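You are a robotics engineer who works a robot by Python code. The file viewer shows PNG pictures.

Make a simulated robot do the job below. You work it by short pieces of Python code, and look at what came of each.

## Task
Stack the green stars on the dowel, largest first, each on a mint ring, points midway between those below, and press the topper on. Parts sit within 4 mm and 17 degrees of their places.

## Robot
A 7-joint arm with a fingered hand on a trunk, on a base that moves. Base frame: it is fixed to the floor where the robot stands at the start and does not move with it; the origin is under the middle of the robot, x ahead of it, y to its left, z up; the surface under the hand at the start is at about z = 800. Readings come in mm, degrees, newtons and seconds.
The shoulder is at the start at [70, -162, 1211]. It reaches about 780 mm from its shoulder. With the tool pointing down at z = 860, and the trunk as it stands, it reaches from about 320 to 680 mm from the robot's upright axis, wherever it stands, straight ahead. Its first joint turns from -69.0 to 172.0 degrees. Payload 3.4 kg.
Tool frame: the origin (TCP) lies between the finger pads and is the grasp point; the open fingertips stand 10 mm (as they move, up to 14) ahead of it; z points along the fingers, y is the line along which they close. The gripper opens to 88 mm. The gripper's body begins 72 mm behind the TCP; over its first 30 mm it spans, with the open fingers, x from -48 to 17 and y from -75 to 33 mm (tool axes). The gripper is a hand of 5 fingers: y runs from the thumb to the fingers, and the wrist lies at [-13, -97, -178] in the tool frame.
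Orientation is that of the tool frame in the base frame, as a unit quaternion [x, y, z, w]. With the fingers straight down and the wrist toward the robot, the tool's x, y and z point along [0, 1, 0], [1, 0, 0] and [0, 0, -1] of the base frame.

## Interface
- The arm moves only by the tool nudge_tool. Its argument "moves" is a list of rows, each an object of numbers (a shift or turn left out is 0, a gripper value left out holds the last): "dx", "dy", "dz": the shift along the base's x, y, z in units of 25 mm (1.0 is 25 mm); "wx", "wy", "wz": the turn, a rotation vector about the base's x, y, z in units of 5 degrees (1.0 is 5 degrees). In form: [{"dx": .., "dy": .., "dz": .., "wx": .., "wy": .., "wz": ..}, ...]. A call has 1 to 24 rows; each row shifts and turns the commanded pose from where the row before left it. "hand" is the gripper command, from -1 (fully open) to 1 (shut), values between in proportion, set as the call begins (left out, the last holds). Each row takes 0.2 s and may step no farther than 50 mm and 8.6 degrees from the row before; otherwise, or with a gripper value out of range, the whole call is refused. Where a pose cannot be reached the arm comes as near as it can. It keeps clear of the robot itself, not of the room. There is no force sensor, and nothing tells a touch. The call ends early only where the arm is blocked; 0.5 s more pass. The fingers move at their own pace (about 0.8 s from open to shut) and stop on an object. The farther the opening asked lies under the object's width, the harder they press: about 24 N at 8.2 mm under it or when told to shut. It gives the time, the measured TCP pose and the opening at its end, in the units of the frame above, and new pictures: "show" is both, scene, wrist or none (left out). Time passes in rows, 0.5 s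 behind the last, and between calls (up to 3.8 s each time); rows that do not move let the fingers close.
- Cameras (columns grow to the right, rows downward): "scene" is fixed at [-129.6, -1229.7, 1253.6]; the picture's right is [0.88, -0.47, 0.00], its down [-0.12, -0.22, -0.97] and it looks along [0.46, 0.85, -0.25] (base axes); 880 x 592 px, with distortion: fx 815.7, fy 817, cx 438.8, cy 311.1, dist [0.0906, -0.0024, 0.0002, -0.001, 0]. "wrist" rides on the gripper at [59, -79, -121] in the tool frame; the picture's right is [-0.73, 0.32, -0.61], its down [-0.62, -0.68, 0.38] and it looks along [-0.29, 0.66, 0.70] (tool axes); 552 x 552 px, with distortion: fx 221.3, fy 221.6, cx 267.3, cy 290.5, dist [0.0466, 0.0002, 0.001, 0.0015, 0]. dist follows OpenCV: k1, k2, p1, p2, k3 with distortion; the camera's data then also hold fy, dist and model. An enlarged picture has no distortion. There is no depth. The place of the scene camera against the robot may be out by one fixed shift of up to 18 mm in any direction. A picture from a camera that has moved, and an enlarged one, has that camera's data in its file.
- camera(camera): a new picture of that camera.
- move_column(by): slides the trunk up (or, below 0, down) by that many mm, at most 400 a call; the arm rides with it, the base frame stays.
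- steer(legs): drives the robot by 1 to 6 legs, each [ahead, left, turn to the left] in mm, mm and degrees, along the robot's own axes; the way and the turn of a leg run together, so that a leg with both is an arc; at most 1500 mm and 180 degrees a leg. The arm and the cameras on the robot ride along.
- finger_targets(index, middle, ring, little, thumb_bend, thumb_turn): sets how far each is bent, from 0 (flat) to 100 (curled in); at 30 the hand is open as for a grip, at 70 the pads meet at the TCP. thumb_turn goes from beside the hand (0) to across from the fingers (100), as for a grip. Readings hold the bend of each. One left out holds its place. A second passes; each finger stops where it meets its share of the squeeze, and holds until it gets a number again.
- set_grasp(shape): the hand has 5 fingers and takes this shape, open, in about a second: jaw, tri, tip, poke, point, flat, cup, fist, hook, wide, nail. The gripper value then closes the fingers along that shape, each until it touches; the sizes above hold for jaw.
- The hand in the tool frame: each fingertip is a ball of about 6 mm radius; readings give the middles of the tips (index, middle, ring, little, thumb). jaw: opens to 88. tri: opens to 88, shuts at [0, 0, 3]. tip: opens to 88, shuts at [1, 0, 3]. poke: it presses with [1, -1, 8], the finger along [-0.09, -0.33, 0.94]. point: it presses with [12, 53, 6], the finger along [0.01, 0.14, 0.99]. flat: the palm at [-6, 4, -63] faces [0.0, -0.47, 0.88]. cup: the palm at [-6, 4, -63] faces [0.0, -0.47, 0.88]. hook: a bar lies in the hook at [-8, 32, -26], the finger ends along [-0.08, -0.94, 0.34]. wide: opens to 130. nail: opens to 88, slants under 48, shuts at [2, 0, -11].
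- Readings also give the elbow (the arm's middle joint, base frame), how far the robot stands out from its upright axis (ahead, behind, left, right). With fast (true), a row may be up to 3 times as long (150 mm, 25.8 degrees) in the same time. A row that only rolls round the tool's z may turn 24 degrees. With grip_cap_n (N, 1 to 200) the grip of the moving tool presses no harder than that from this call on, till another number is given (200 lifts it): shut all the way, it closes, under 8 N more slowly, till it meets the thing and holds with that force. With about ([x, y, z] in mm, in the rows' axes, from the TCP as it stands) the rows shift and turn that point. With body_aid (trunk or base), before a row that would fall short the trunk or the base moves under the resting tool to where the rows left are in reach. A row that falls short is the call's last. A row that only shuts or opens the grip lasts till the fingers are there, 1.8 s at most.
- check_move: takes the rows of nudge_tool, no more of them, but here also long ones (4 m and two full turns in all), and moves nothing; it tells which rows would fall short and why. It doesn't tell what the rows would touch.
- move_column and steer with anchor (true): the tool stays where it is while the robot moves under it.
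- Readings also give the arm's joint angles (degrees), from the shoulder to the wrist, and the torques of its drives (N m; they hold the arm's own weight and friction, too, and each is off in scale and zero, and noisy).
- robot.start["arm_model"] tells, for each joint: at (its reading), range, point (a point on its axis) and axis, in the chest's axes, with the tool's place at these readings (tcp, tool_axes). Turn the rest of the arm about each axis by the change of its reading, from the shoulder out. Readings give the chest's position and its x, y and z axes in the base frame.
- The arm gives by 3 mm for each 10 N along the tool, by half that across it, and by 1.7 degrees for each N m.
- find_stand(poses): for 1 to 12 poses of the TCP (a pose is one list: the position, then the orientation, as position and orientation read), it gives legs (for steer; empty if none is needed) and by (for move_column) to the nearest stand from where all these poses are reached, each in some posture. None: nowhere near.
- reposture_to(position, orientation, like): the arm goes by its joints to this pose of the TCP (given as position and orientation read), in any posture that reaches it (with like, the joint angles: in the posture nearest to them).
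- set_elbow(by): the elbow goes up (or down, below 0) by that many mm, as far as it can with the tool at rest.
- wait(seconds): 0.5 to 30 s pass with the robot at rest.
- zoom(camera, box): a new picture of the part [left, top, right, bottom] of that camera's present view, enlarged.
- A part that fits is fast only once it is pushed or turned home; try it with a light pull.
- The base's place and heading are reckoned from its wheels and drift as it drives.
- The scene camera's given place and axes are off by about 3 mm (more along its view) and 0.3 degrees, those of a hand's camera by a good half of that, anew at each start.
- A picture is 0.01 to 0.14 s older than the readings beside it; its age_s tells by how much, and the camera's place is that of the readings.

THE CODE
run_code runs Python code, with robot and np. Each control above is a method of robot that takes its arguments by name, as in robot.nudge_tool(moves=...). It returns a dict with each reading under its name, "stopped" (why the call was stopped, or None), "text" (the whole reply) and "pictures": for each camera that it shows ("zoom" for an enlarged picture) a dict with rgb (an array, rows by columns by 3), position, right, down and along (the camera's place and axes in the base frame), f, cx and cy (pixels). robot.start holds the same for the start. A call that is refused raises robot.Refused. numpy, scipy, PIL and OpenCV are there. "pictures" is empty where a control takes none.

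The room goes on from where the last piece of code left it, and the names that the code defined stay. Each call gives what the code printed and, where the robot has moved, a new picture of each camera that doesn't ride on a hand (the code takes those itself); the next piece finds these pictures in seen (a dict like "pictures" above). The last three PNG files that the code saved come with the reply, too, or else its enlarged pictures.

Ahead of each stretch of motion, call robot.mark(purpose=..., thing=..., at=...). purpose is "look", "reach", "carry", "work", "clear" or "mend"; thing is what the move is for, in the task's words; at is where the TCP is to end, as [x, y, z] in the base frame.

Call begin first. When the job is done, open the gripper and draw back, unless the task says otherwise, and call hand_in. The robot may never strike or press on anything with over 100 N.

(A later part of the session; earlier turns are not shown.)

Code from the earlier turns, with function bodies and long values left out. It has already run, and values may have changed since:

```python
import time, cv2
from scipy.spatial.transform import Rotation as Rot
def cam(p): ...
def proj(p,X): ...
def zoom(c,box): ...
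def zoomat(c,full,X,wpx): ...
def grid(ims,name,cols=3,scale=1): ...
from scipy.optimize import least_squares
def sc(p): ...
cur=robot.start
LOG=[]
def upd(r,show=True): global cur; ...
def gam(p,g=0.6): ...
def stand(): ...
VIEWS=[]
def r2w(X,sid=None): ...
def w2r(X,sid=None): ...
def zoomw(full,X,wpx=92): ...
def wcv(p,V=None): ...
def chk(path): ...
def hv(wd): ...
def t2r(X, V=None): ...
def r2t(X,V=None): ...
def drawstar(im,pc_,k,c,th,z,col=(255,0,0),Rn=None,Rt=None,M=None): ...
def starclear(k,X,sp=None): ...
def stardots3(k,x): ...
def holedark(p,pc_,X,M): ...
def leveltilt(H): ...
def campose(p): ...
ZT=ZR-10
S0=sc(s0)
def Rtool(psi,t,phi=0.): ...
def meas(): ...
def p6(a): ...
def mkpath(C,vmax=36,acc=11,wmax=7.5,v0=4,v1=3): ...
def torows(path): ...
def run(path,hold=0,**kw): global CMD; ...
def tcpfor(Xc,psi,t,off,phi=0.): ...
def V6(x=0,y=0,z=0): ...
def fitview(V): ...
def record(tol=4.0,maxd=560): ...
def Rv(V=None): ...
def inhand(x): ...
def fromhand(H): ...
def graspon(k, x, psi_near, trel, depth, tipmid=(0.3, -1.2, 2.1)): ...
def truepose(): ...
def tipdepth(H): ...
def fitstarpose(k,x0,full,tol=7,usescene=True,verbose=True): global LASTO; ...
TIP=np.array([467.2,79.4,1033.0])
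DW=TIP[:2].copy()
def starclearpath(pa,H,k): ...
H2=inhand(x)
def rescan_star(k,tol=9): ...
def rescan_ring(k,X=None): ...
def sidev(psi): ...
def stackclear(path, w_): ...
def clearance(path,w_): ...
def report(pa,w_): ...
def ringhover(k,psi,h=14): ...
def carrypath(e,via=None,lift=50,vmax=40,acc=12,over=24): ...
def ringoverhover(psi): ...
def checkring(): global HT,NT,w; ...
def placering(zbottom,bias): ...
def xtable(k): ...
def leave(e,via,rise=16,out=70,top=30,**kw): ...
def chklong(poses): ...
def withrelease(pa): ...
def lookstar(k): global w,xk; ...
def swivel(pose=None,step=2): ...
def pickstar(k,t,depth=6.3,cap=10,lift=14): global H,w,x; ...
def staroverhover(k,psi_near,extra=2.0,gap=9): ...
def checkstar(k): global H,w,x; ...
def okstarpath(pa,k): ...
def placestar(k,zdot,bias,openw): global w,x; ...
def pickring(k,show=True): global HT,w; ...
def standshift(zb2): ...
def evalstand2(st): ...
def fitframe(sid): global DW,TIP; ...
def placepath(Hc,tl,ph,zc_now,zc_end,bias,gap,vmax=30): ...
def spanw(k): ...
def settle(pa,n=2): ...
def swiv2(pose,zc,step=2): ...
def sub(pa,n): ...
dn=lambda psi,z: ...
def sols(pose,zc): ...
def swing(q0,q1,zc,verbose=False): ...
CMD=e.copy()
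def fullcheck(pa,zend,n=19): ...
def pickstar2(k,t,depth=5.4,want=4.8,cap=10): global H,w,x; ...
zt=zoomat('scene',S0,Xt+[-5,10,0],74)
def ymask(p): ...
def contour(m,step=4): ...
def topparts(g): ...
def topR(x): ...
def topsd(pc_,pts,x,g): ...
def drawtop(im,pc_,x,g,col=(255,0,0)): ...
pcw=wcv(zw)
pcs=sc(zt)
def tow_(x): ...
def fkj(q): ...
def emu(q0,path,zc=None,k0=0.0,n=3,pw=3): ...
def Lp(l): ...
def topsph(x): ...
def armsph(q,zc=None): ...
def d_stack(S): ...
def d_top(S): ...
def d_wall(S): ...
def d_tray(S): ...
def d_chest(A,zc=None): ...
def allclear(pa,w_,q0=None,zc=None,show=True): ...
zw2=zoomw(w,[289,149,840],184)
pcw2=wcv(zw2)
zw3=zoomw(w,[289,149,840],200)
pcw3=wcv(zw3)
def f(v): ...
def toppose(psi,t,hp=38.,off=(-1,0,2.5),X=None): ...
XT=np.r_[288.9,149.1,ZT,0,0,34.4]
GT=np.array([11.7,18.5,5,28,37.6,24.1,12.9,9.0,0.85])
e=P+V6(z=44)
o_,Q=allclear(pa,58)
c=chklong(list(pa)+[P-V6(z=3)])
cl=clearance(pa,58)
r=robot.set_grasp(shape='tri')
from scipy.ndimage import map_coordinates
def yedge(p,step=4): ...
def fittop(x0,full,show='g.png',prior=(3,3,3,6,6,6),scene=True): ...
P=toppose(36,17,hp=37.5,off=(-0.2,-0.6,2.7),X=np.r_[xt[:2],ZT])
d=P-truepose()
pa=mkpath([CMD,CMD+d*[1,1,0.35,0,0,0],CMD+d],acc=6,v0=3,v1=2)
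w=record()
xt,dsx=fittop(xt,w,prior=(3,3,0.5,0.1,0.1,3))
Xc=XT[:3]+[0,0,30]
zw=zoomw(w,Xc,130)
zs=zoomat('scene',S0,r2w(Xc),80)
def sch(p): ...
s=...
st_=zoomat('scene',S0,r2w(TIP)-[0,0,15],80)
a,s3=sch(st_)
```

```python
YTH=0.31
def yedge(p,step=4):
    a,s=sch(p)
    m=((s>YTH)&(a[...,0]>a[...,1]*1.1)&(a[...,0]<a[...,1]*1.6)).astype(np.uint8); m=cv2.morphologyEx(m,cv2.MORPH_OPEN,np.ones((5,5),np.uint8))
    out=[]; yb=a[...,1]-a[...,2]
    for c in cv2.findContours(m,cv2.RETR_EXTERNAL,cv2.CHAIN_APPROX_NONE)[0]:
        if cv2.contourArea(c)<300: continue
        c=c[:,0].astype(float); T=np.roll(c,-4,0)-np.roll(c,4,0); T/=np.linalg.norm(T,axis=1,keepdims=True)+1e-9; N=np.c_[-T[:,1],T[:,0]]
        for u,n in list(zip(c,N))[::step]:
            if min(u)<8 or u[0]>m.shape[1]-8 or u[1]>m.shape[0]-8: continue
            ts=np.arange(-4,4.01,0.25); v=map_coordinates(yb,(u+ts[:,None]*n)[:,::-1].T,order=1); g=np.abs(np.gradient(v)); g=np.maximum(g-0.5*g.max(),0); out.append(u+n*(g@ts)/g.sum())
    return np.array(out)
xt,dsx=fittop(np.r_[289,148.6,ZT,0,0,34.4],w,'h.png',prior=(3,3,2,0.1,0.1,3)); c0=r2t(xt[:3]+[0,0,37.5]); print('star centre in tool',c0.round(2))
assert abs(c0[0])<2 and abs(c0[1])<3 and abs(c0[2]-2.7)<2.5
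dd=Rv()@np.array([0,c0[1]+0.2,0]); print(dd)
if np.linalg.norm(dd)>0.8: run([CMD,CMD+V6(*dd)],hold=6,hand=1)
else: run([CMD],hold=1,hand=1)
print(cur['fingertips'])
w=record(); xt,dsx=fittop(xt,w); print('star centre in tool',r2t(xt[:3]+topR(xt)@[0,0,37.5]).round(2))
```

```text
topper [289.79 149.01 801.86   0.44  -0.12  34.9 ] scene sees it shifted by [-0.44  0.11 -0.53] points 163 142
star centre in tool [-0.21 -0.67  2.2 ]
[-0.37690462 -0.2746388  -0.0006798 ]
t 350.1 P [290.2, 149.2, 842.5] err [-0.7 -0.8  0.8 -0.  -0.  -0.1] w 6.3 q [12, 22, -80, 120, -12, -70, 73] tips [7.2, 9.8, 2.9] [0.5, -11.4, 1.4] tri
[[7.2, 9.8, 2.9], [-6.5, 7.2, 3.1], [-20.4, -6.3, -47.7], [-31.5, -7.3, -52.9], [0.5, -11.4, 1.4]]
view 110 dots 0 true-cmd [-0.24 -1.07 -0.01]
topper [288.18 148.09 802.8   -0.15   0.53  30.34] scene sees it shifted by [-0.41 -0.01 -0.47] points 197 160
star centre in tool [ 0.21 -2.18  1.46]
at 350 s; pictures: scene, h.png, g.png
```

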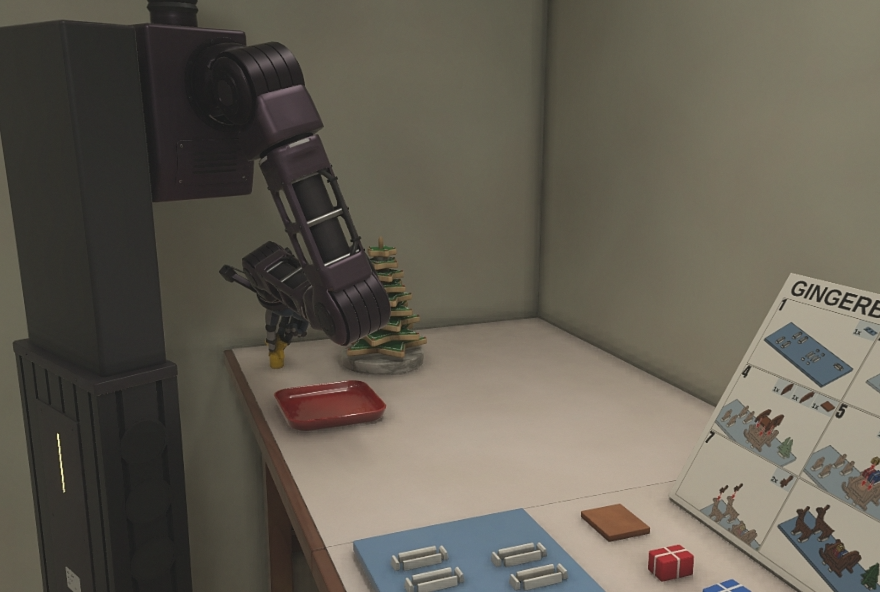

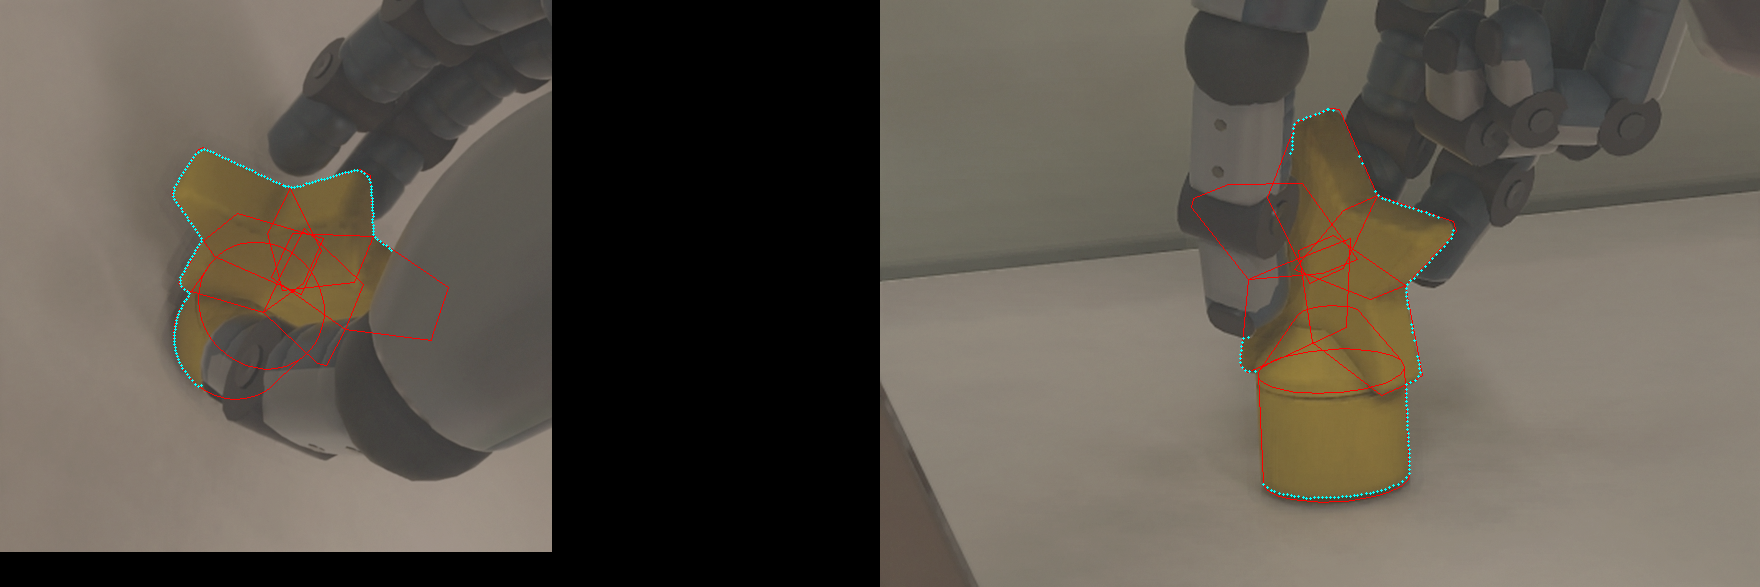

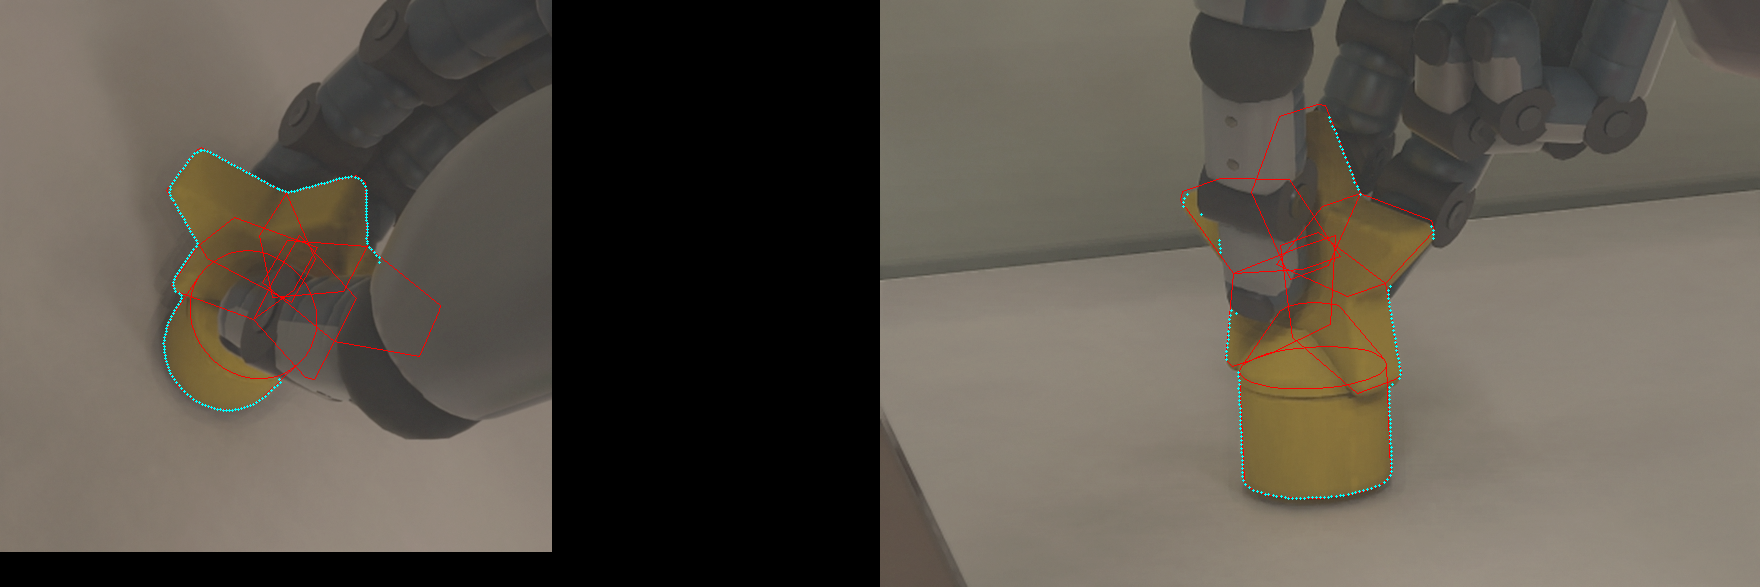

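```python
def tophand(xt): return (r2t(xt[:3]),Rv().T@topR(xt))
def topfromhand(HH):
    R=Rv()@HH[1]; z=R[:,2]; ry=np.degrees(np.arctan2(z[0],z[2])); rx=-np.degrees(np.arcsin(z[1])); Rz=Rot.from_euler('xy',[rx,ry],degrees=True).as_matrix().T@R
    return np.r_[t2r(HH[0]),rx,ry,np.degrees(np.arctan2(Rz[1,0],Rz[0,0]))]
def toplevel(HH):
    o=least_squares(lambda v:(Rtool(0,v[0],v[1])@HH[1][:,2])[:2],[17,0]); return o.x
HH=tophand(xt); print(HH[0].round(2),toplevel(HH).round(2),topfromhand(HH).round(2))
tl,ph=toplevel(HH)
for psi in (66,74,82):
    e=np.r_[tcpfor(TIP+[0,0,12],psi,tl,HH[0],ph)-[0.3,0.5,-0.3],psi,tl,ph]
    pa=settle(mkpath([CMD,CMD+V6(z=36),np.r_[315,156,940,56,22,0],np.r_[365,160,1050,82,22,0],np.r_[425,122,1112,psi+6,19,0],e+V6(z=20),e+V6(z=9),e],vmax=38,acc=11),1)
    o_,Q=allclear(pa,20,show=(psi==74)); print(psi,e.round(1),len(pa),o_[:,6].min().round(),Q[-1].round(),fullcheck(pa,1030))
    tp=np.array([p[:3]+Rtool(*p[3:])@HH[0] for p in pa]); print(' topper-stack',[round(d_stack(np.array([[*(a+[0,0,6]),13]]))) for a in tp])
```

```text
[-10.6   -2.58  37.37] [16.75 -0.6 ] [288.18 148.09 802.8   -0.15   0.53  30.34]
66 [ 468.    83.3 1084.2   66.    16.7   -0.6] 17 7.0 [ 58.  46. -58. 125.  75. -68.  29.] every row is in reach
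 topper-stack [94, 94, 94, 93, 89, 90, 90, 89, 87, 80, 69, 56, 48, 33, 22, 11, 5]
 hand-stack [51, 51, 54, 58, 59, 58, 58, 56, 60, 69, 79, 79, 73, 65, 58, 48, 42]
 arm-stack  [99, 99, 99, 99, 99, 99, 99, 99, 99, 99, 99, 99, 99, 99, 99, 99, 99]
 topper     [-4, -4, -2, 1, 21, 47, 74, 99, 99, 99, 99, 99, 99, 99, 99, 99, 99]
 wall       [99, 99, 99, 99, 99, 99, 99, 95, 90, 89, 93, 99, 99, 99, 99, 99, 99]
 tray       [99, 99, 99, 99, 99, 99, 99, 99, 99, 99, 99, 99, 99, 99, 99, 99, 99]
 chest      [98, 98, 93, 83, 76, 84, 88, 98, 99, 99, 99, 99, 99, 99, 99, 99, 99]
 joint      [11, 11, 10, 8, 7, 8, 10, 12, 13, 14, 13, 11, 10, 10, 11, 13, 13]
 q [ 60.  45. -59. 122.  82. -68.  18.]
74 [ 467.7   83.5 1084.2   74.    16.7   -0.6] 17 7.0 [ 60.  45. -59. 122.  82. -68.  18.] every row is in reach
 topper-stack [94, 94, 94, 93, 89, 90, 90, 89, 87, 80, 69, 55, 48, 33, 22, 12, 5]
82 [ 467.4   83.6 1084.2   82.    16.7   -0.6] 17 7.0 [ 61.  43. -59. 118.  88. -69.   7.] every row is in reach
 topper-stack [94, 94, 94, 93, 89, 90, 90, 89, 87, 81, 70, 55, 48, 33, 22, 12, 5]
at 350 s; pictures: scene
```

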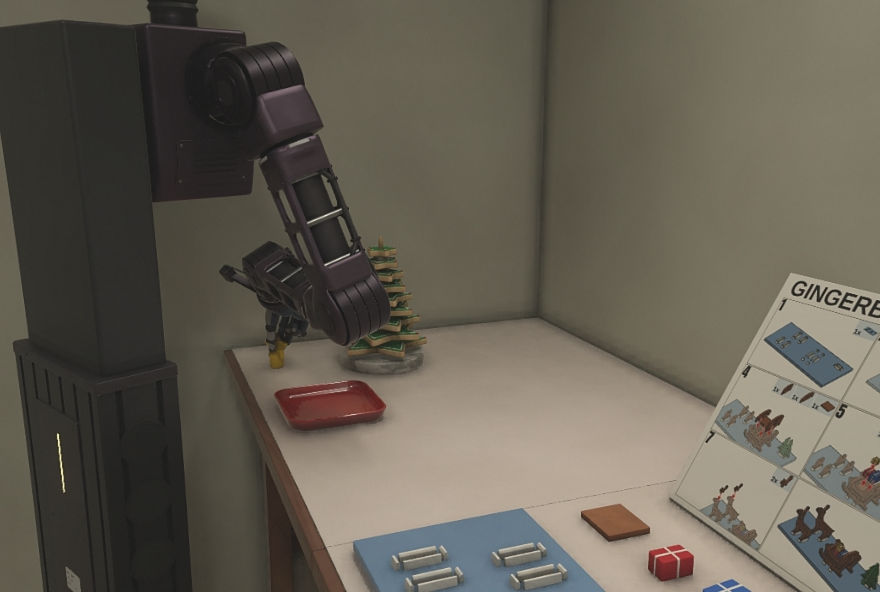

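```python
cS=w2r(np.array(sc(S0)['position']))
def hidden(q,X):
    A=armsph(q); v=(X-cS)/np.linalg.norm(X-cS); return (np.linalg.norm(np.cross(A[:,:3]-cS,v),axis=1)-A[:,3]).min()
print('now-ish check, G placing',[round(hidden([48,50,-75,126,36,-54,69],np.r_[DW,z])) for z in (1000,1033,1060)])
for psi in (66,74,82):
    e=np.r_[tcpfor(TIP+[0,0,12],psi,tl,HH[0],ph)-[0.3,0.5,-0.3],psi,tl,ph]
    pa=settle(mkpath([CMD,CMD+V6(z=36),np.r_[315,156,940,56,22,0],np.r_[365,160,1050,82,22,0],np.r_[425,122,1112,psi+6,19,0],e+V6(z=20),e+V6(z=9),e],vmax=38,acc=11),1)
    Q=emu(cur['joint angles'],np.vstack([pa,e-V6(z=16),e-V6(z=32)]))
    print(psi,[round(hidden(Q[-3],np.r_[DW,z])) for z in (1033,1060,1100)],[round(hidden(Q[-1],np.r_[DW,z])) for z in (1013,1033,1070)],Q[-1].round())
```

```text
now-ish check, G placing [60, 36, 15]
66 [68, 50, 22] [69, 56, 32] [ 54.  46. -60. 124.  71. -64.  27.]
74 [71, 53, 24] [72, 59, 34] [ 56.  45. -61. 120.  79. -65.  15.]
82 [73, 55, 25] [74, 61, 36] [ 57.  43. -61. 116.  85. -66.   4.]
at 350 s; pictures: none, as the robot has not moved
```

```python
psi=72
e=np.r_[tcpfor(TIP+[0,0,12],psi,tl,HH[0],ph)-[0.3,0.5,-0.3],psi,tl,ph]
pa=settle(mkpath([CMD,CMD+V6(z=36),np.r_[315,156,940,56,22,0],np.r_[365,160,1050,82,22,0],np.r_[425,122,1114,psi+6,19,0],e+V6(z=22),e+V6(z=9),e],vmax=38,acc=11),2)
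assert fullcheck(pa,1030).startswith('every')
robot.mark(purpose='carry',thing='topper',at=[float(e[0]),float(e[1]),1060.])
run(pa,hand=1,grip_cap_n=24); print(cur['fingertips'])
w=record(); xt,dsx=fittop(topfromhand(HH),w); H0=HH; HH=tophand(xt); print(HH[0].round(2),toplevel(HH).round(2),'mouth off tip',(xt[:3]-TIP).round(2))
```

```text
t 354.0 P [468.6, 83.0, 1083.5] err [ 0.8 -0.4 -0.7  0.1  0.1  0.1] w 1.9 q [62, 46, -63, 123, 81, -65, 21] tips [7.4, 7.2, 2.5] [1.6, -9.8, 2.1] tri
[[7.4, 7.2, 2.5], [-8.0, 5.9, 5.1], [-21.3, -4.3, -54.5], [-31.0, -4.7, -58.5], [1.6, -9.8, 2.1]]
view 111 dots 0 true-cmd [ 1.26  0.47 -0.8 ]
topper [ 466.17   80.28 1044.23   -3.12    2.85   69.1 ] scene sees it shifted by [-0.14 -0.12 -0.6 ] points 217 191
[-9.79 -4.64 37.89] [15.12 -4.3 ] mouth off tip [-0.65 -1.78 11.23]
at 354 s; pictures: scene, g.png
```

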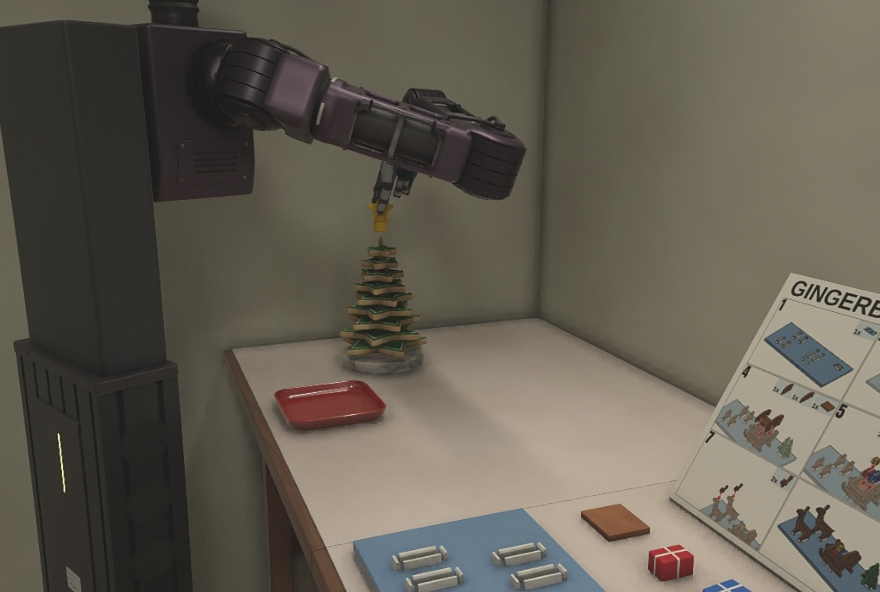

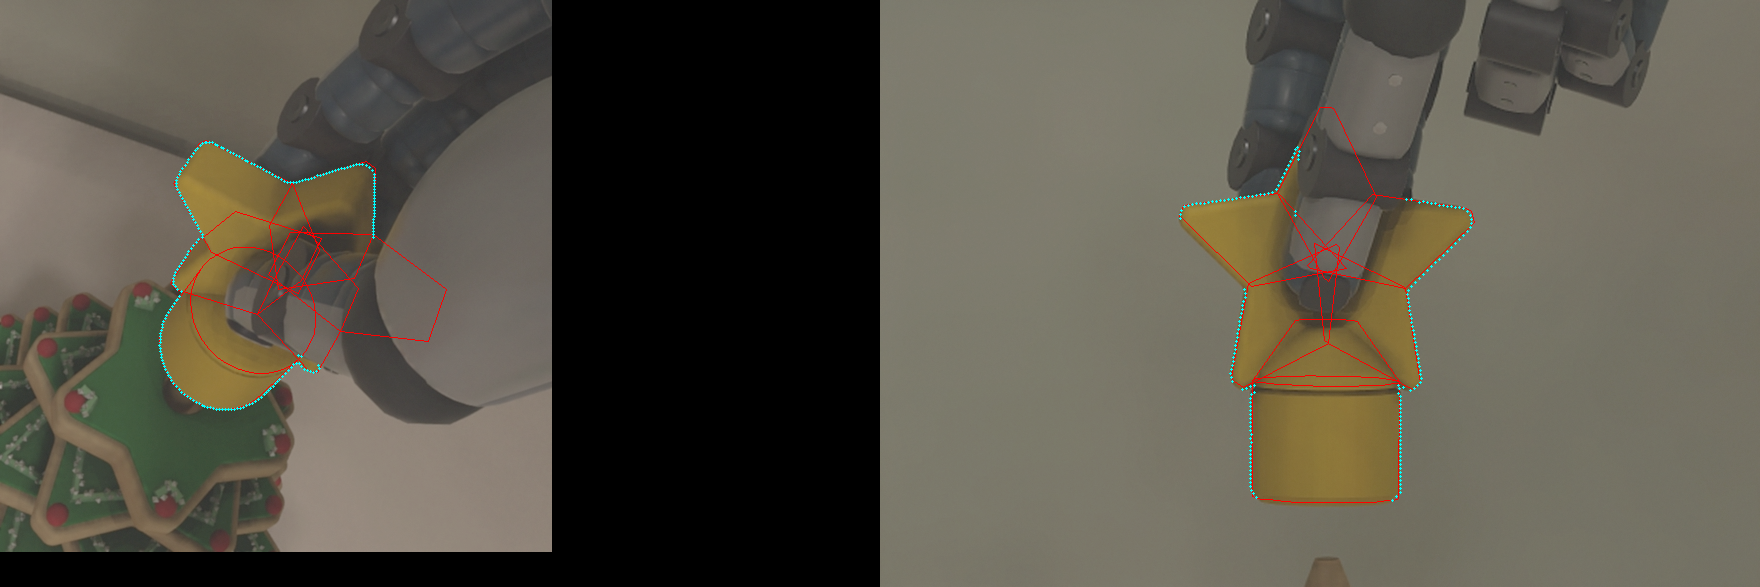

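```python
Xc=xt[:3]+topR(xt)@[0,0,30]; zwh=zoomw(w,Xc,130); zsh=zoomat('scene',S0,r2w(Xc),80); pwh=wcv(zwh); psh=sc(zsh)
def scl(pc_,X): c,R,K,d=cam(pc_); return K[0,0]/((X-c)@R[2])
def sdmm(pc_,E_,x,g): return topsd(pc_,E_,x,g[:9])/scl(pc_,x[:3]+[0,0,30])-g[9]
VW=[(pcs,yedge(zt),0,'s'),(pcw2,yedge(zw2,3),0,'w'),(pcw3,yedge(zw3,3),0,'w'),(psh,yedge(zsh),1,'s'),(pwh,yedge(zwh,3),1,'w')]
if 'rgb' in pcw: VW.append((pcw,yedge(pcw,3),0,'w'))
v=np.r_[288.9,149,34.4,xt,GT-[0.6,0,0.6,0,0,0.6,0.6,1.2,0.5],0.6,np.zeros(3*len(VW))]
def parts(v):
    X=[np.r_[v[0],v[1],ZT+v[18],0,0,v[2]],v[3:9]]; g=v[9:19]; n=v[19:].reshape(-1,3)
    return [sdmm(pc_,E_,(tow_ if ty=='s' else lambda a:a)(X[j]+np.r_[n_,0,0,0]),g) for (pc_,E_,j,ty),n_ in zip(VW,n)]
for tol in (1.5,0.7):
    OK=[np.abs(r)<tol for r in parts(v)]
    f=lambda v:np.concatenate([r[ok] for r,ok in zip(parts(v),OK)]+[v[19:]*0.5,(v[10:13]-[17.5,4.4,27.5])*2,[(v[17]-0.3)*3]])
    o=least_squares(f,v,loss='cauchy',f_scale=0.15); v=o.x
print(v[:19].round(2),v[19:].round(2),[ (int(ok.sum()),round(float(np.abs(r[ok]).mean()),3)) for r,ok in zip(parts(v),OK)])
print(np.sqrt(np.diag(np.linalg.inv(o.jac.T@o.jac)))[:19].round(2)*0.3)
G10=v[9:19].copy(); vfit=v.copy()
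```

```text
[ 288.66  148.9    34.44  466.26   80.21 1044.85   -3.31    2.72   68.26   11.66   19.5     4.4    27.5    36.73   23.95   12.86    8.94    0.73    0.18] [  1.3    2.88   0.04  -0.12  -0.29   2.03  -0.1    0.39   1.   -13.35 -29.3    3.37   0.01   0.    -0.03   0.17  -0.03   0.64] [(278, 0.082), (333, 0.08), (338, 0.071), (239, 0.131), (216, 0.097), (211, 0.109)]
[0.465 0.717 0.066 0.615 0.633 0.837 0.273 0.153 0.39  0.126 0.243 0.15  0.15  0.117 0.129 0.126 0.174 0.087 0.12 ]
at 354 s; pictures: 2989_zoom.png, 2990_zoom.png
```

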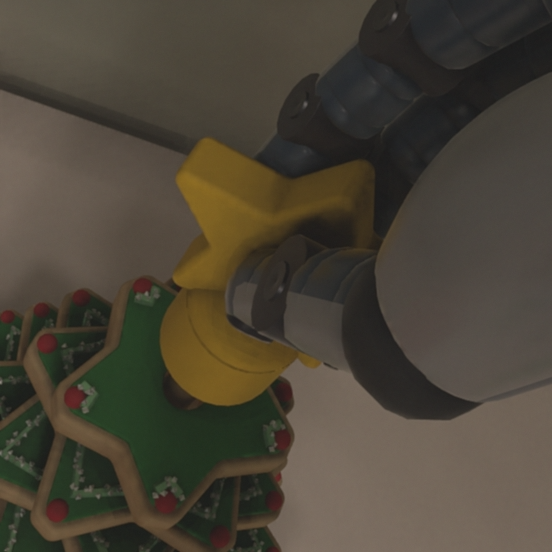

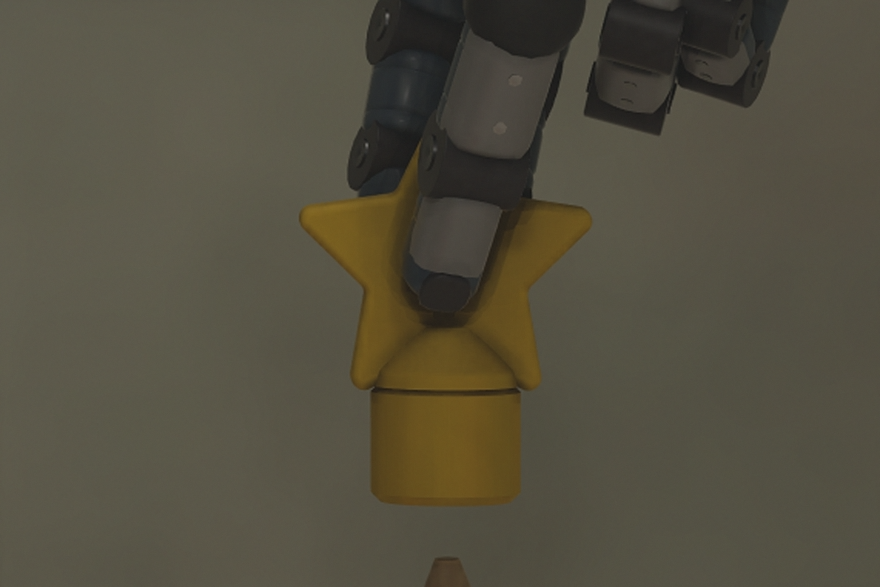

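```python
xt=np.r_[466.2,80.25,1044.2,-3.2,2.78,68.7]; HH=tophand(xt); tl,ph=toplevel(HH); print(HH[0].round(2),tl,ph)
bias=np.array([0.9,0.3,-0.5])
at=lambda z,dx=0:np.r_[tcpfor([*DW,z],72,tl,HH[0],ph)-bias,72,tl,ph]
A=at(1039); pa=np.array([CMD,(CMD+A)/2,A,at(1036.5),at(1034),at(1031.5),at(1029),at(1026.5),at(1024)]); print((A-CMD).round(2),chk(pa))
run(pa)
w=record(); xt,dsx=fittop(topfromhand(HH),w); H1=tophand(xt); print(H1[0].round(2),toplevel(H1).round(2),'mouth off axis',(xt[:2]-DW).round(2),'z',round(xt[2]+dsx[2],2), cur['joint torques'])
```

```text
[-9.84 -4.66 37.9 ] 15.216107310087327 -4.357221859706091
[-0.91 -0.22 -5.27  0.   -1.53 -3.76] every row is in reach
t 355.9 P [467.3, 82.8, 1063.5] err [ 0.4 -0.4 -0.4 -0.3  0.1  0.2] w 1.9 q [58, 48, -63, 125, 75, -60, 20] tips [4.2, 7.6, 3.0] [1.6, -9.8, 2.1] tri
view 112 dots 0 true-cmd [ 0.52  0.1  -0.59]
topper [ 467.23   80.81 1024.     -0.32   -1.09   62.19] scene sees it shifted by [-0.2  -0.16 -0.51] points 216 201
[-10.93  -5.29  37.47] [16.48 -4.15] mouth off axis [ 0.41 -1.25] z 1023.49 [10.44, 2.54, 4.96, 2.2, -0.05, 0.56, 0.19]
at 356 s; pictures: scene, g.png
```

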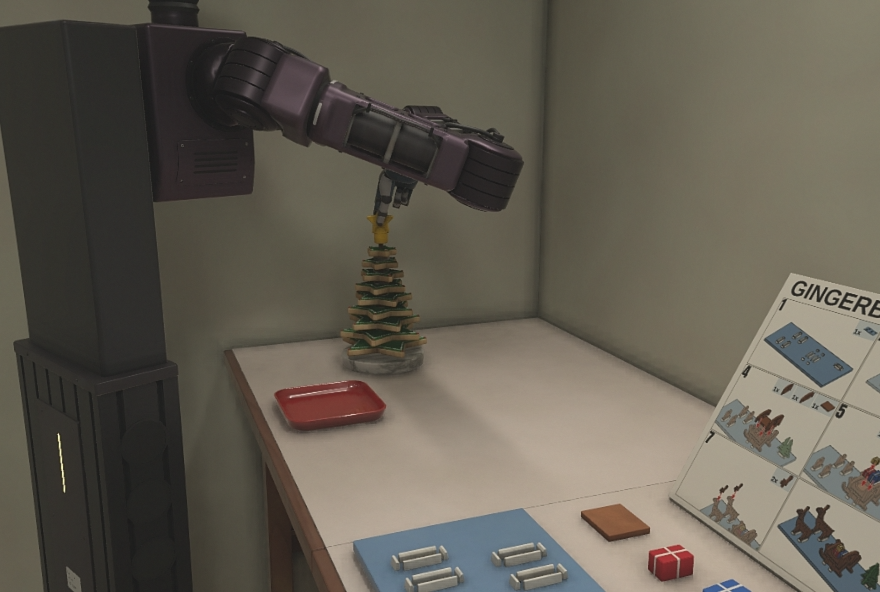

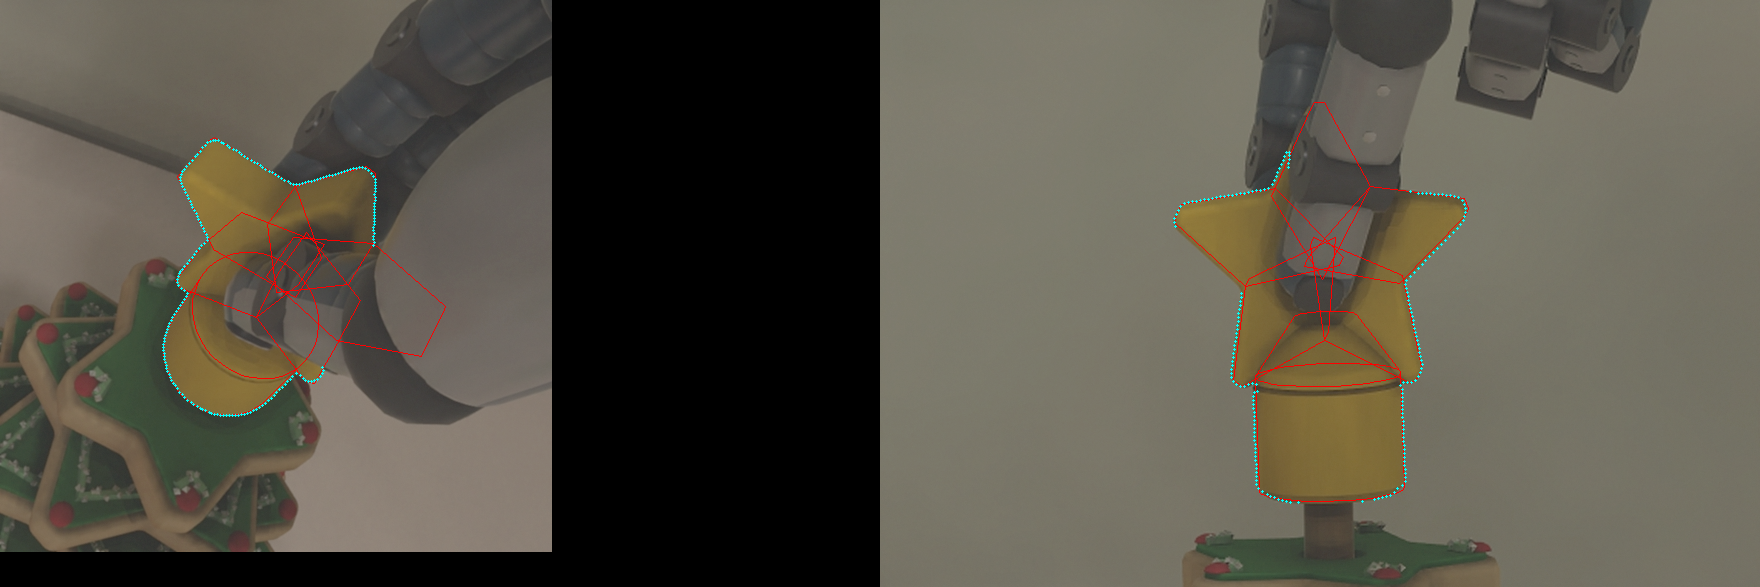

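```python
robot.mark(purpose='work',thing='topper',at=[float(CMD[0]),float(CMD[1]),float(CMD[2]-11)])
C0=CMD.copy(); pa=np.array([C0-V6(z=a) for a in (0,2.5,5,7.5,10,12,14,15.5)]); assert chk(pa).startswith('every')
run(pa,hold=1); print(cur['fingertips'],cur['joint torques'])
w=record(); xt,dsx=fittop(topfromhand(H1),w); H2=tophand(xt); print(H2[0].round(2),toplevel(H2).round(2),'mouth off axis',(xt[:2]-DW).round(2),'z',round(xt[2]+dsx[2],2))
s=zoomat('scene',S0,r2w([*DW,1015]),44); grid([gam(s,0.7)],'h.png',1)
```

```text
t 357.6 P [466.9, 82.5, 1055.5] err [ 0.  -0.7  7.1 -0.3 -0.1 -0.5] w 2.1 q [57, 48, -63, 124, 74, -59, 19] tips [4.2, 7.6, 3.0] [0.0, -9.3, 1.7] tri
[[4.2, 7.6, 3.0], [-6.7, 5.3, 3.0], [-21.3, -4.3, -54.5], [-31.0, -4.7, -58.5], [0.0, -9.3, 1.7]] [4.68, 4.48, -1.0, 0.22, -0.29, -1.61, -0.13]
Traceback (most recent call last):
  File "code158", line 4, in <module>
    w=record(); xt,dsx=fittop(topfromhand(H1),w); H2=tophand(xt); print(H2[0].round(2),toplevel(H2).round(2),'mouth off axis',(xt[:2]-DW).round(2),'z',round(xt[2]+dsx[2],2))
  File "code49", line 44, in record
    P,R=campose(full)
        ~~~~~~~^^^^^^
  File "code48", line 6, in campose
    c,R,_,_=cam(p); Rt=R.T@M0; return c-Rt@C0,Rt
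                                        ~~^~~
ValueError: matmul: Input operand 1 has a mismatch in its core dimension 0, with gufunc signature (n?,k),(k,m?)->(n?,m?) (size 6 is different from 3)
at 358 s; pictures: scene
```

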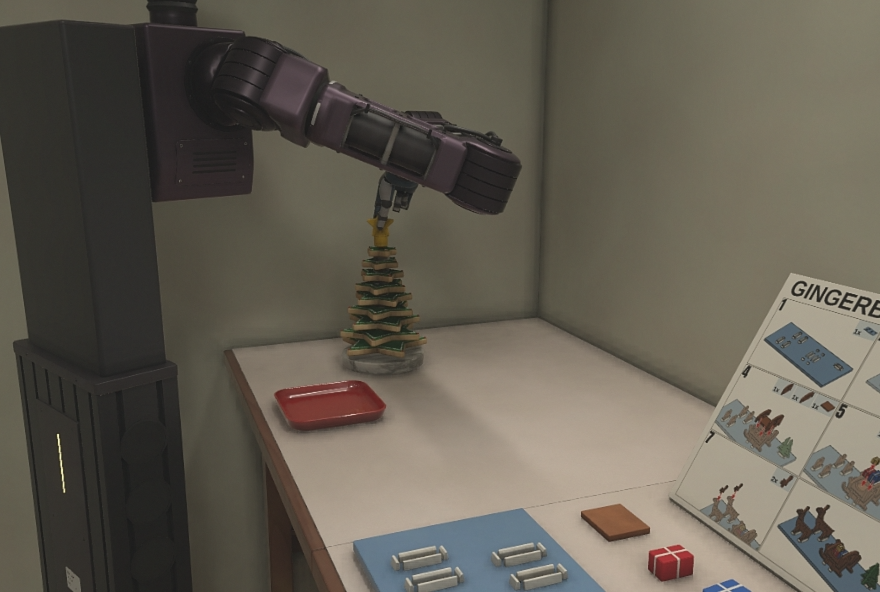

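```python
PRESS0=C0.copy()
V_=VIEWS[111]; C0=V_['R'].T@(np.array(zwh['position'])-V_['P']); print(C0)
w=record(); x0=topfromhand(H1); xt,dsx=fittop(x0,w); H2=tophand(xt); print(H2[0].round(2),toplevel(H2).round(2),'mouth off axis',(xt[:2]-DW).round(2),'z',round(xt[2]+dsx[2],2))
s=zoomat('scene',S0,r2w([*DW,1015]),44); grid([gam(s,0.7)],'h.png',1)
```

```text
[  60.04614076  -79.8808018  -121.51885892]
view 113 dots 0 true-cmd [-0.33  0.35  7.49]
topper [ 466.27   81.5  1017.71    0.26   -0.31   62.71] scene sees it shifted by [ 0.13 -0.09 -0.06] points 218 219
[-10.26  -5.2   36.46] [15.35 -4.39] mouth off axis [-0.56 -0.56] z 1017.65
at 358 s; pictures: g.png, h.png
```

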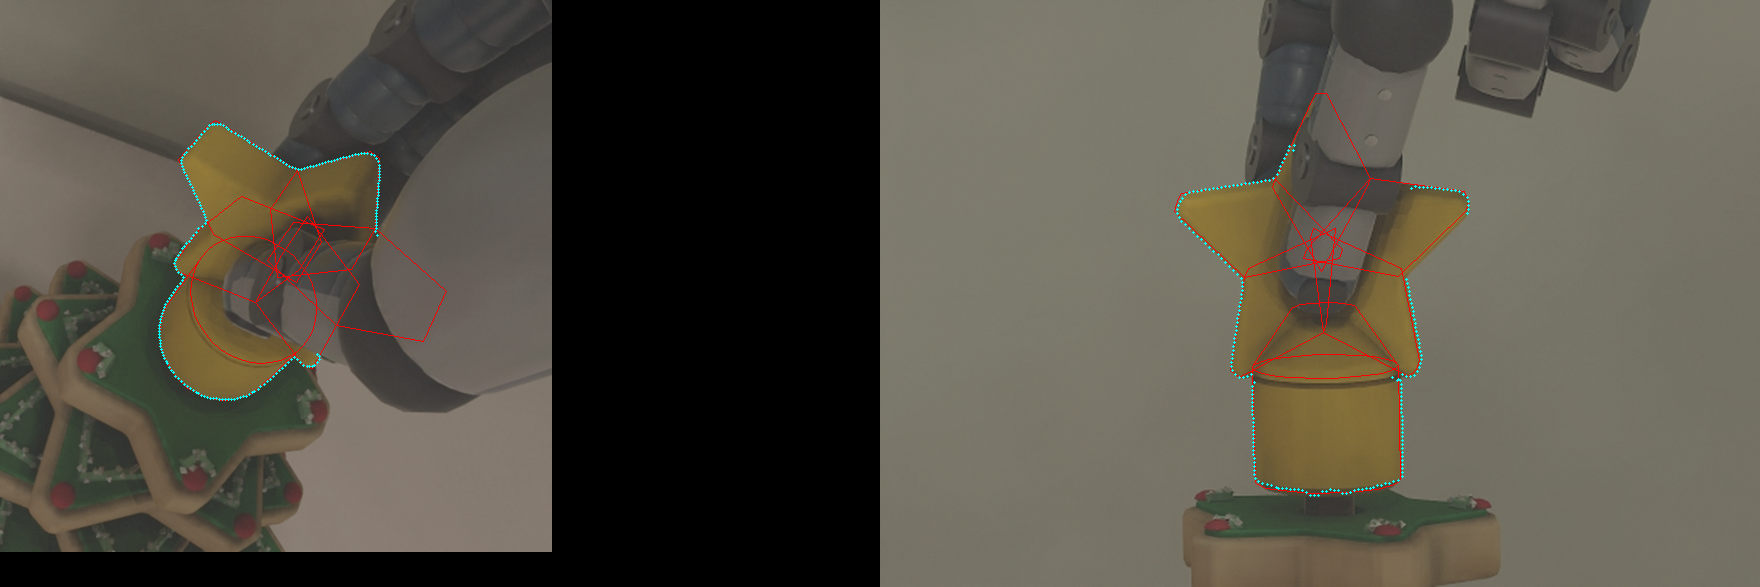

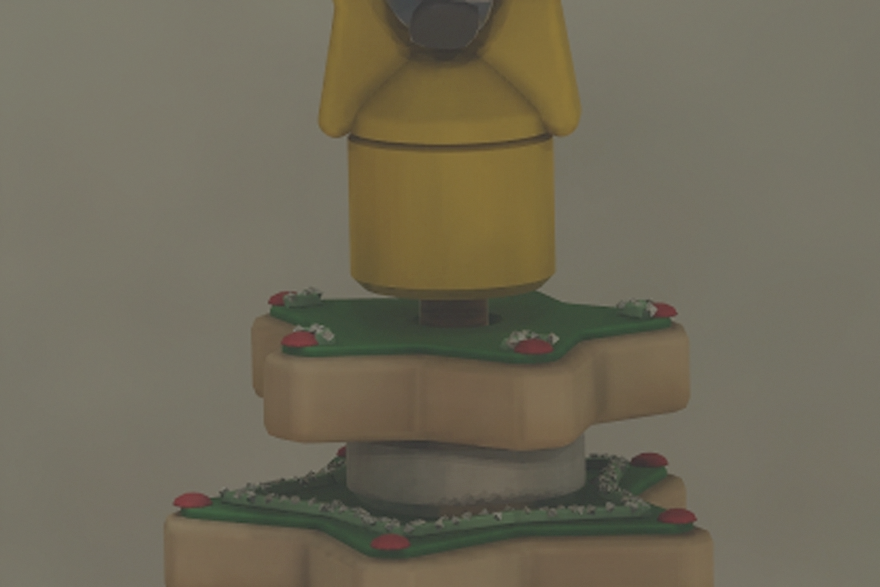

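```python
q=np.array(cur['joint angles']); p_,R_,pts,J=fkj(q); st=stand(); Mc=Rot.from_euler('z',st[2],degrees=True).as_matrix()
dt=np.array(LOG[-1]['joint torques'])-np.array(LOG[-2]['joint torques']); print(dt)
F=np.linalg.lstsq(J[:3].T,dt,rcond=None)[0]; print('force on the thing',(Mc@F).round(1),'rest',(dt-J[:3].T@F).round(2))
print(standshift(zoom('scene',[330,300,477,398])))
zt_=Rtool(*CMD[3:])[:,2]; Cm=0.15*np.eye(3)+0.15*np.outer(zt_,zt_); print(zt_.round(3),(Cm@[0,0,-40]).round(2),'now',(CMD[:3]+bias-truepose()[:3]).round(2),np.linalg.solve(Cm,CMD[:3]+bias-truepose()[:3]).round(1))
REF=zoom('scene',[356,205,406,265]); grid([gam(REF,0.7)],'h.png',1)
```

```text
[-5.76  1.94 -5.96 -1.98 -0.24 -2.17 -0.32]
force on the thing [ -0.5  -1.8 -17.2] rest [ 0.12  0.08 -0.18 -0.05  0.15  0.21 -0.03]
((np.int64(0), np.int64(0)), 0.87)
[-0.227  0.151 -0.962] [ -1.31   0.87 -11.55] now [ 1.23 -0.05 -7.99] [ 13.8  -4.1 -29.5]
at 358 s; pictures: h.png
```

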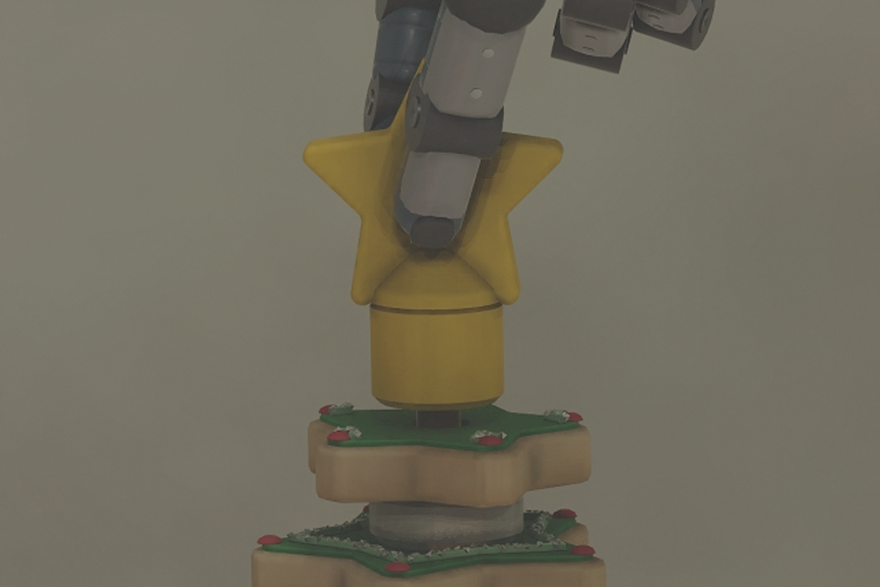

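```python
TAU0=np.array(LOG[-2]['joint torques'])
def force():
    p_,R_,pts,J=fkj(np.array(cur['joint angles'])); dt=np.array(cur['joint torques'])-TAU0; return (Mc@np.linalg.lstsq(J[:3].T,dt,rcond=None)[0]).round(1)
def topz(ref=REF):
    z=zoom('scene',[356,205,406,265]); out=[]
    for (l,t,r_,b) in ((290,125,380,190),(500,115,580,200),(355,280,520,330),(300,400,600,510)):
        A_=cv2.GaussianBlur(ref['rgb'],(0,0),1.2)[t:b,l:r_]; B_=cv2.GaussianBlur(z['rgb'],(0,0),1.2)[t-45:b+45,l-20:r_+20]
        m=cv2.matchTemplate(B_,A_,cv2.TM_CCOEFF_NORMED); v_,u_=np.unravel_index(m.argmax(),m.shape); out.append((round((u_-20)/5.6,2),round((v_-45)/5.6,2),round(float(m.max()),2)))
    print('shift right, down (mm): left point, right point, seam, top star',[tuple(float(a) for a in o_) for o_ in out]); return z
Pa=CMD.copy(); pa=np.array([Pa-V6(z=a) for a in (0,2,4,5.8,7)])
run(pa,hold=1); print(cur['fingertips'],force())
z1=topz(); grid([gam(REF,0.7)[:,250:630],gam(z1,0.7)[:,250:630]],'h.png',2)
w=record(); xt,dsx=fittop(xt,w,show=None); H3=tophand(xt); print(H3[0].round(2),'z',round(xt[2]+dsx[2],2))
```

```text
t 358.7 P [467.3, 84.1, 1054.1] err [ 0.4  0.9 12.7 -0.2 -0.2 -0.7] w 3.3 q [56, 48, -63, 124, 74, -58, 19] tips [4.2, 7.6, 3.0] [2.0, -9.7, 1.9] tri
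[[4.2, 7.6, 3.0], [-6.7, 5.3, 3.0], [-21.3, -4.3, -54.5], [-31.0, -4.7, -58.5], [2.0, -9.7, 1.9]] [ -2.    3.9 -29.6]
shift right, down (mm): left point, right point, seam, top star [(0.0, 0.0, 0.99), (0.0, 0.0, 1.0), (0.0, 0.0, 1.0), (0.0, 0.0, 1.0)]
view 114 dots 0 true-cmd [ 0.83  1.31 13.09]
topper [ 466.88   82.94 1017.74    0.27   -0.38   62.76] scene sees it shifted by [ 0.13 -0.1  -0.29] points 221 200
[-9.12 -5.08 35.28] z 1017.45
at 359 s; pictures: scene, h.png
```

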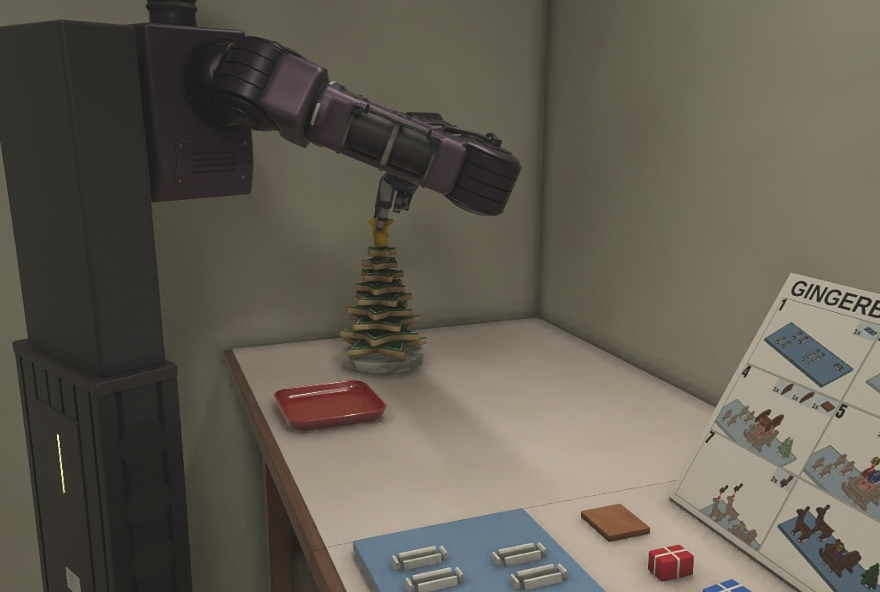

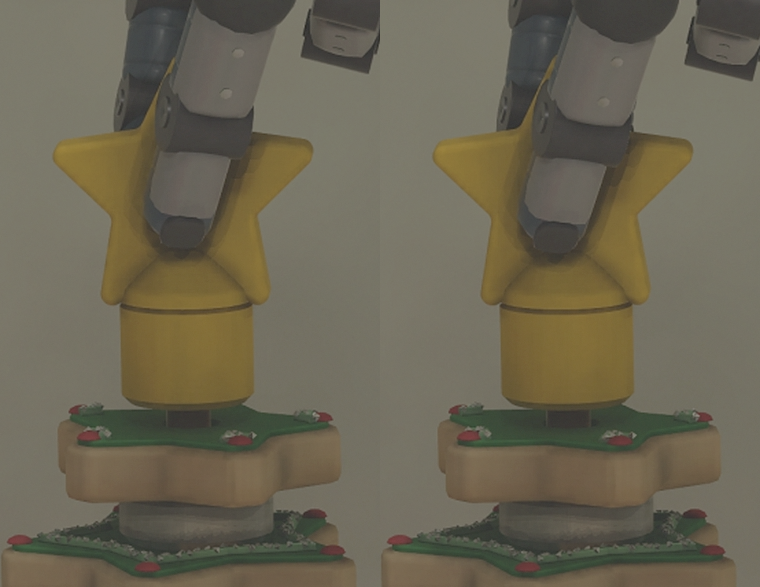

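```python
robot.mark(purpose='work',thing='topper',at=[float(CMD[0]),float(CMD[1]),float(CMD[2]+16.5)])
Pa=CMD.copy(); pa=np.array([Pa+V6(z=a) for a in (0,4,8.5,12,14.5,16,16.8)])
run(pa,hold=1); print(cur['fingertips'],force())
z2=topz(); grid([gam(REF,0.7)[:,250:630],gam(z2,0.7)[:,250:630]],'h.png',2)
print(standshift(zoom('scene',[330,300,477,398])))
```

```text
t 360.2 P [467.2, 82.8, 1056.5] err [ 0.3 -0.4 -1.7 -0.1  0.   0.1] w 2.3 q [57, 48, -63, 124, 74, -59, 20] tips [3.5, 7.8, 2.5] [2.0, -9.7, 1.9] tri
[[3.5, 7.8, 2.5], [-6.9, 5.8, 2.2], [-21.3, -4.3, -54.5], [-31.0, -4.7, -58.5], [2.0, -9.7, 1.9]] [-1.7 -1.2  2.6]
shift right, down (mm): left point, right point, seam, top star [(0.18, 0.0, 0.99), (0.0, 0.0, 0.99), (0.0, 0.0, 1.0), (0.0, 0.0, 1.0)]
((np.int64(0), np.int64(0)), 0.88)
at 360 s; pictures: scene, h.png
```

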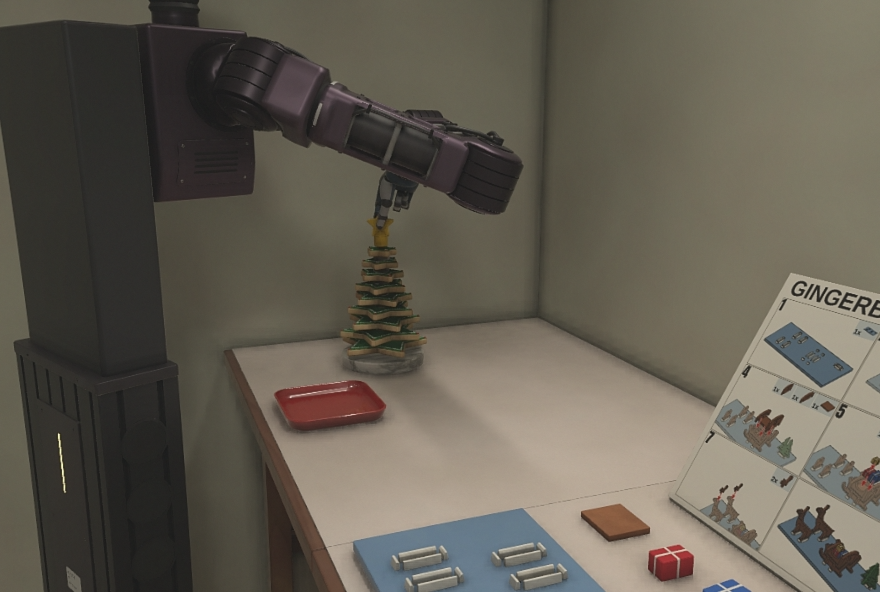

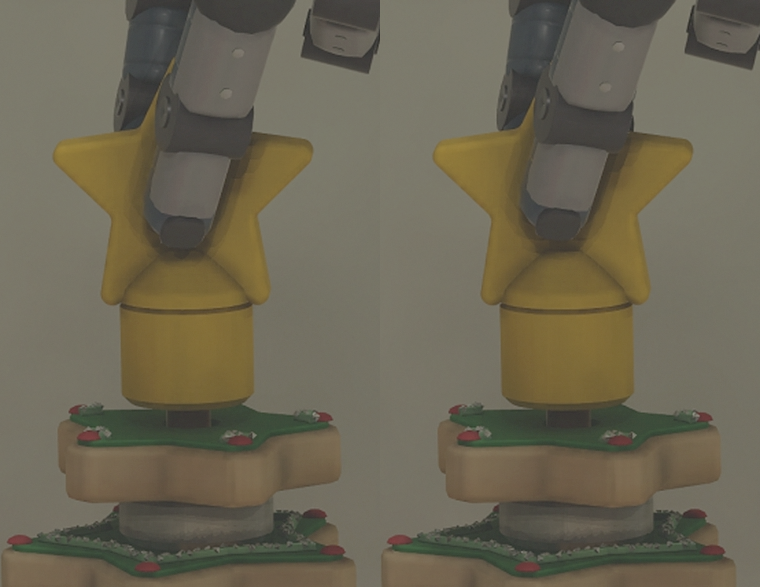

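```python
run([CMD,CMD+V6(z=1.1),CMD+V6(z=2.1)],hold=1); print(cur['fingertips'],force())
z2=topz(); grid([gam(REF,0.7)[:,250:630],gam(z2,0.7)[:,250:630]],'h.png',2)
print(standshift(zoom('scene',[330,300,477,398])))
```

```text
t 361.0 P [467.5, 82.8, 1060.2] err [ 0.6 -0.4 -0.1 -0.1  0.   0. ] w 2.3 q [57, 48, -63, 125, 75, -60, 20] tips [3.5, 7.8, 2.5] [2.0, -9.7, 1.9] tri
[[3.5, 7.8, 2.5], [-7.2, 4.7, 3.2], [-21.3, -4.3, -54.5], [-31.0, -4.7, -58.5], [2.0, -9.7, 1.9]] [-0.1 -0.4  1.4]
shift right, down (mm): left point, right point, seam, top star [(-1.43, -3.04, 0.97), (-1.25, -3.75, 0.97), (-0.89, -3.39, 0.96), (0.0, 0.0, 0.97)]
((np.int64(0), np.int64(0)), 0.88)
at 361 s; pictures: scene, h.png
```

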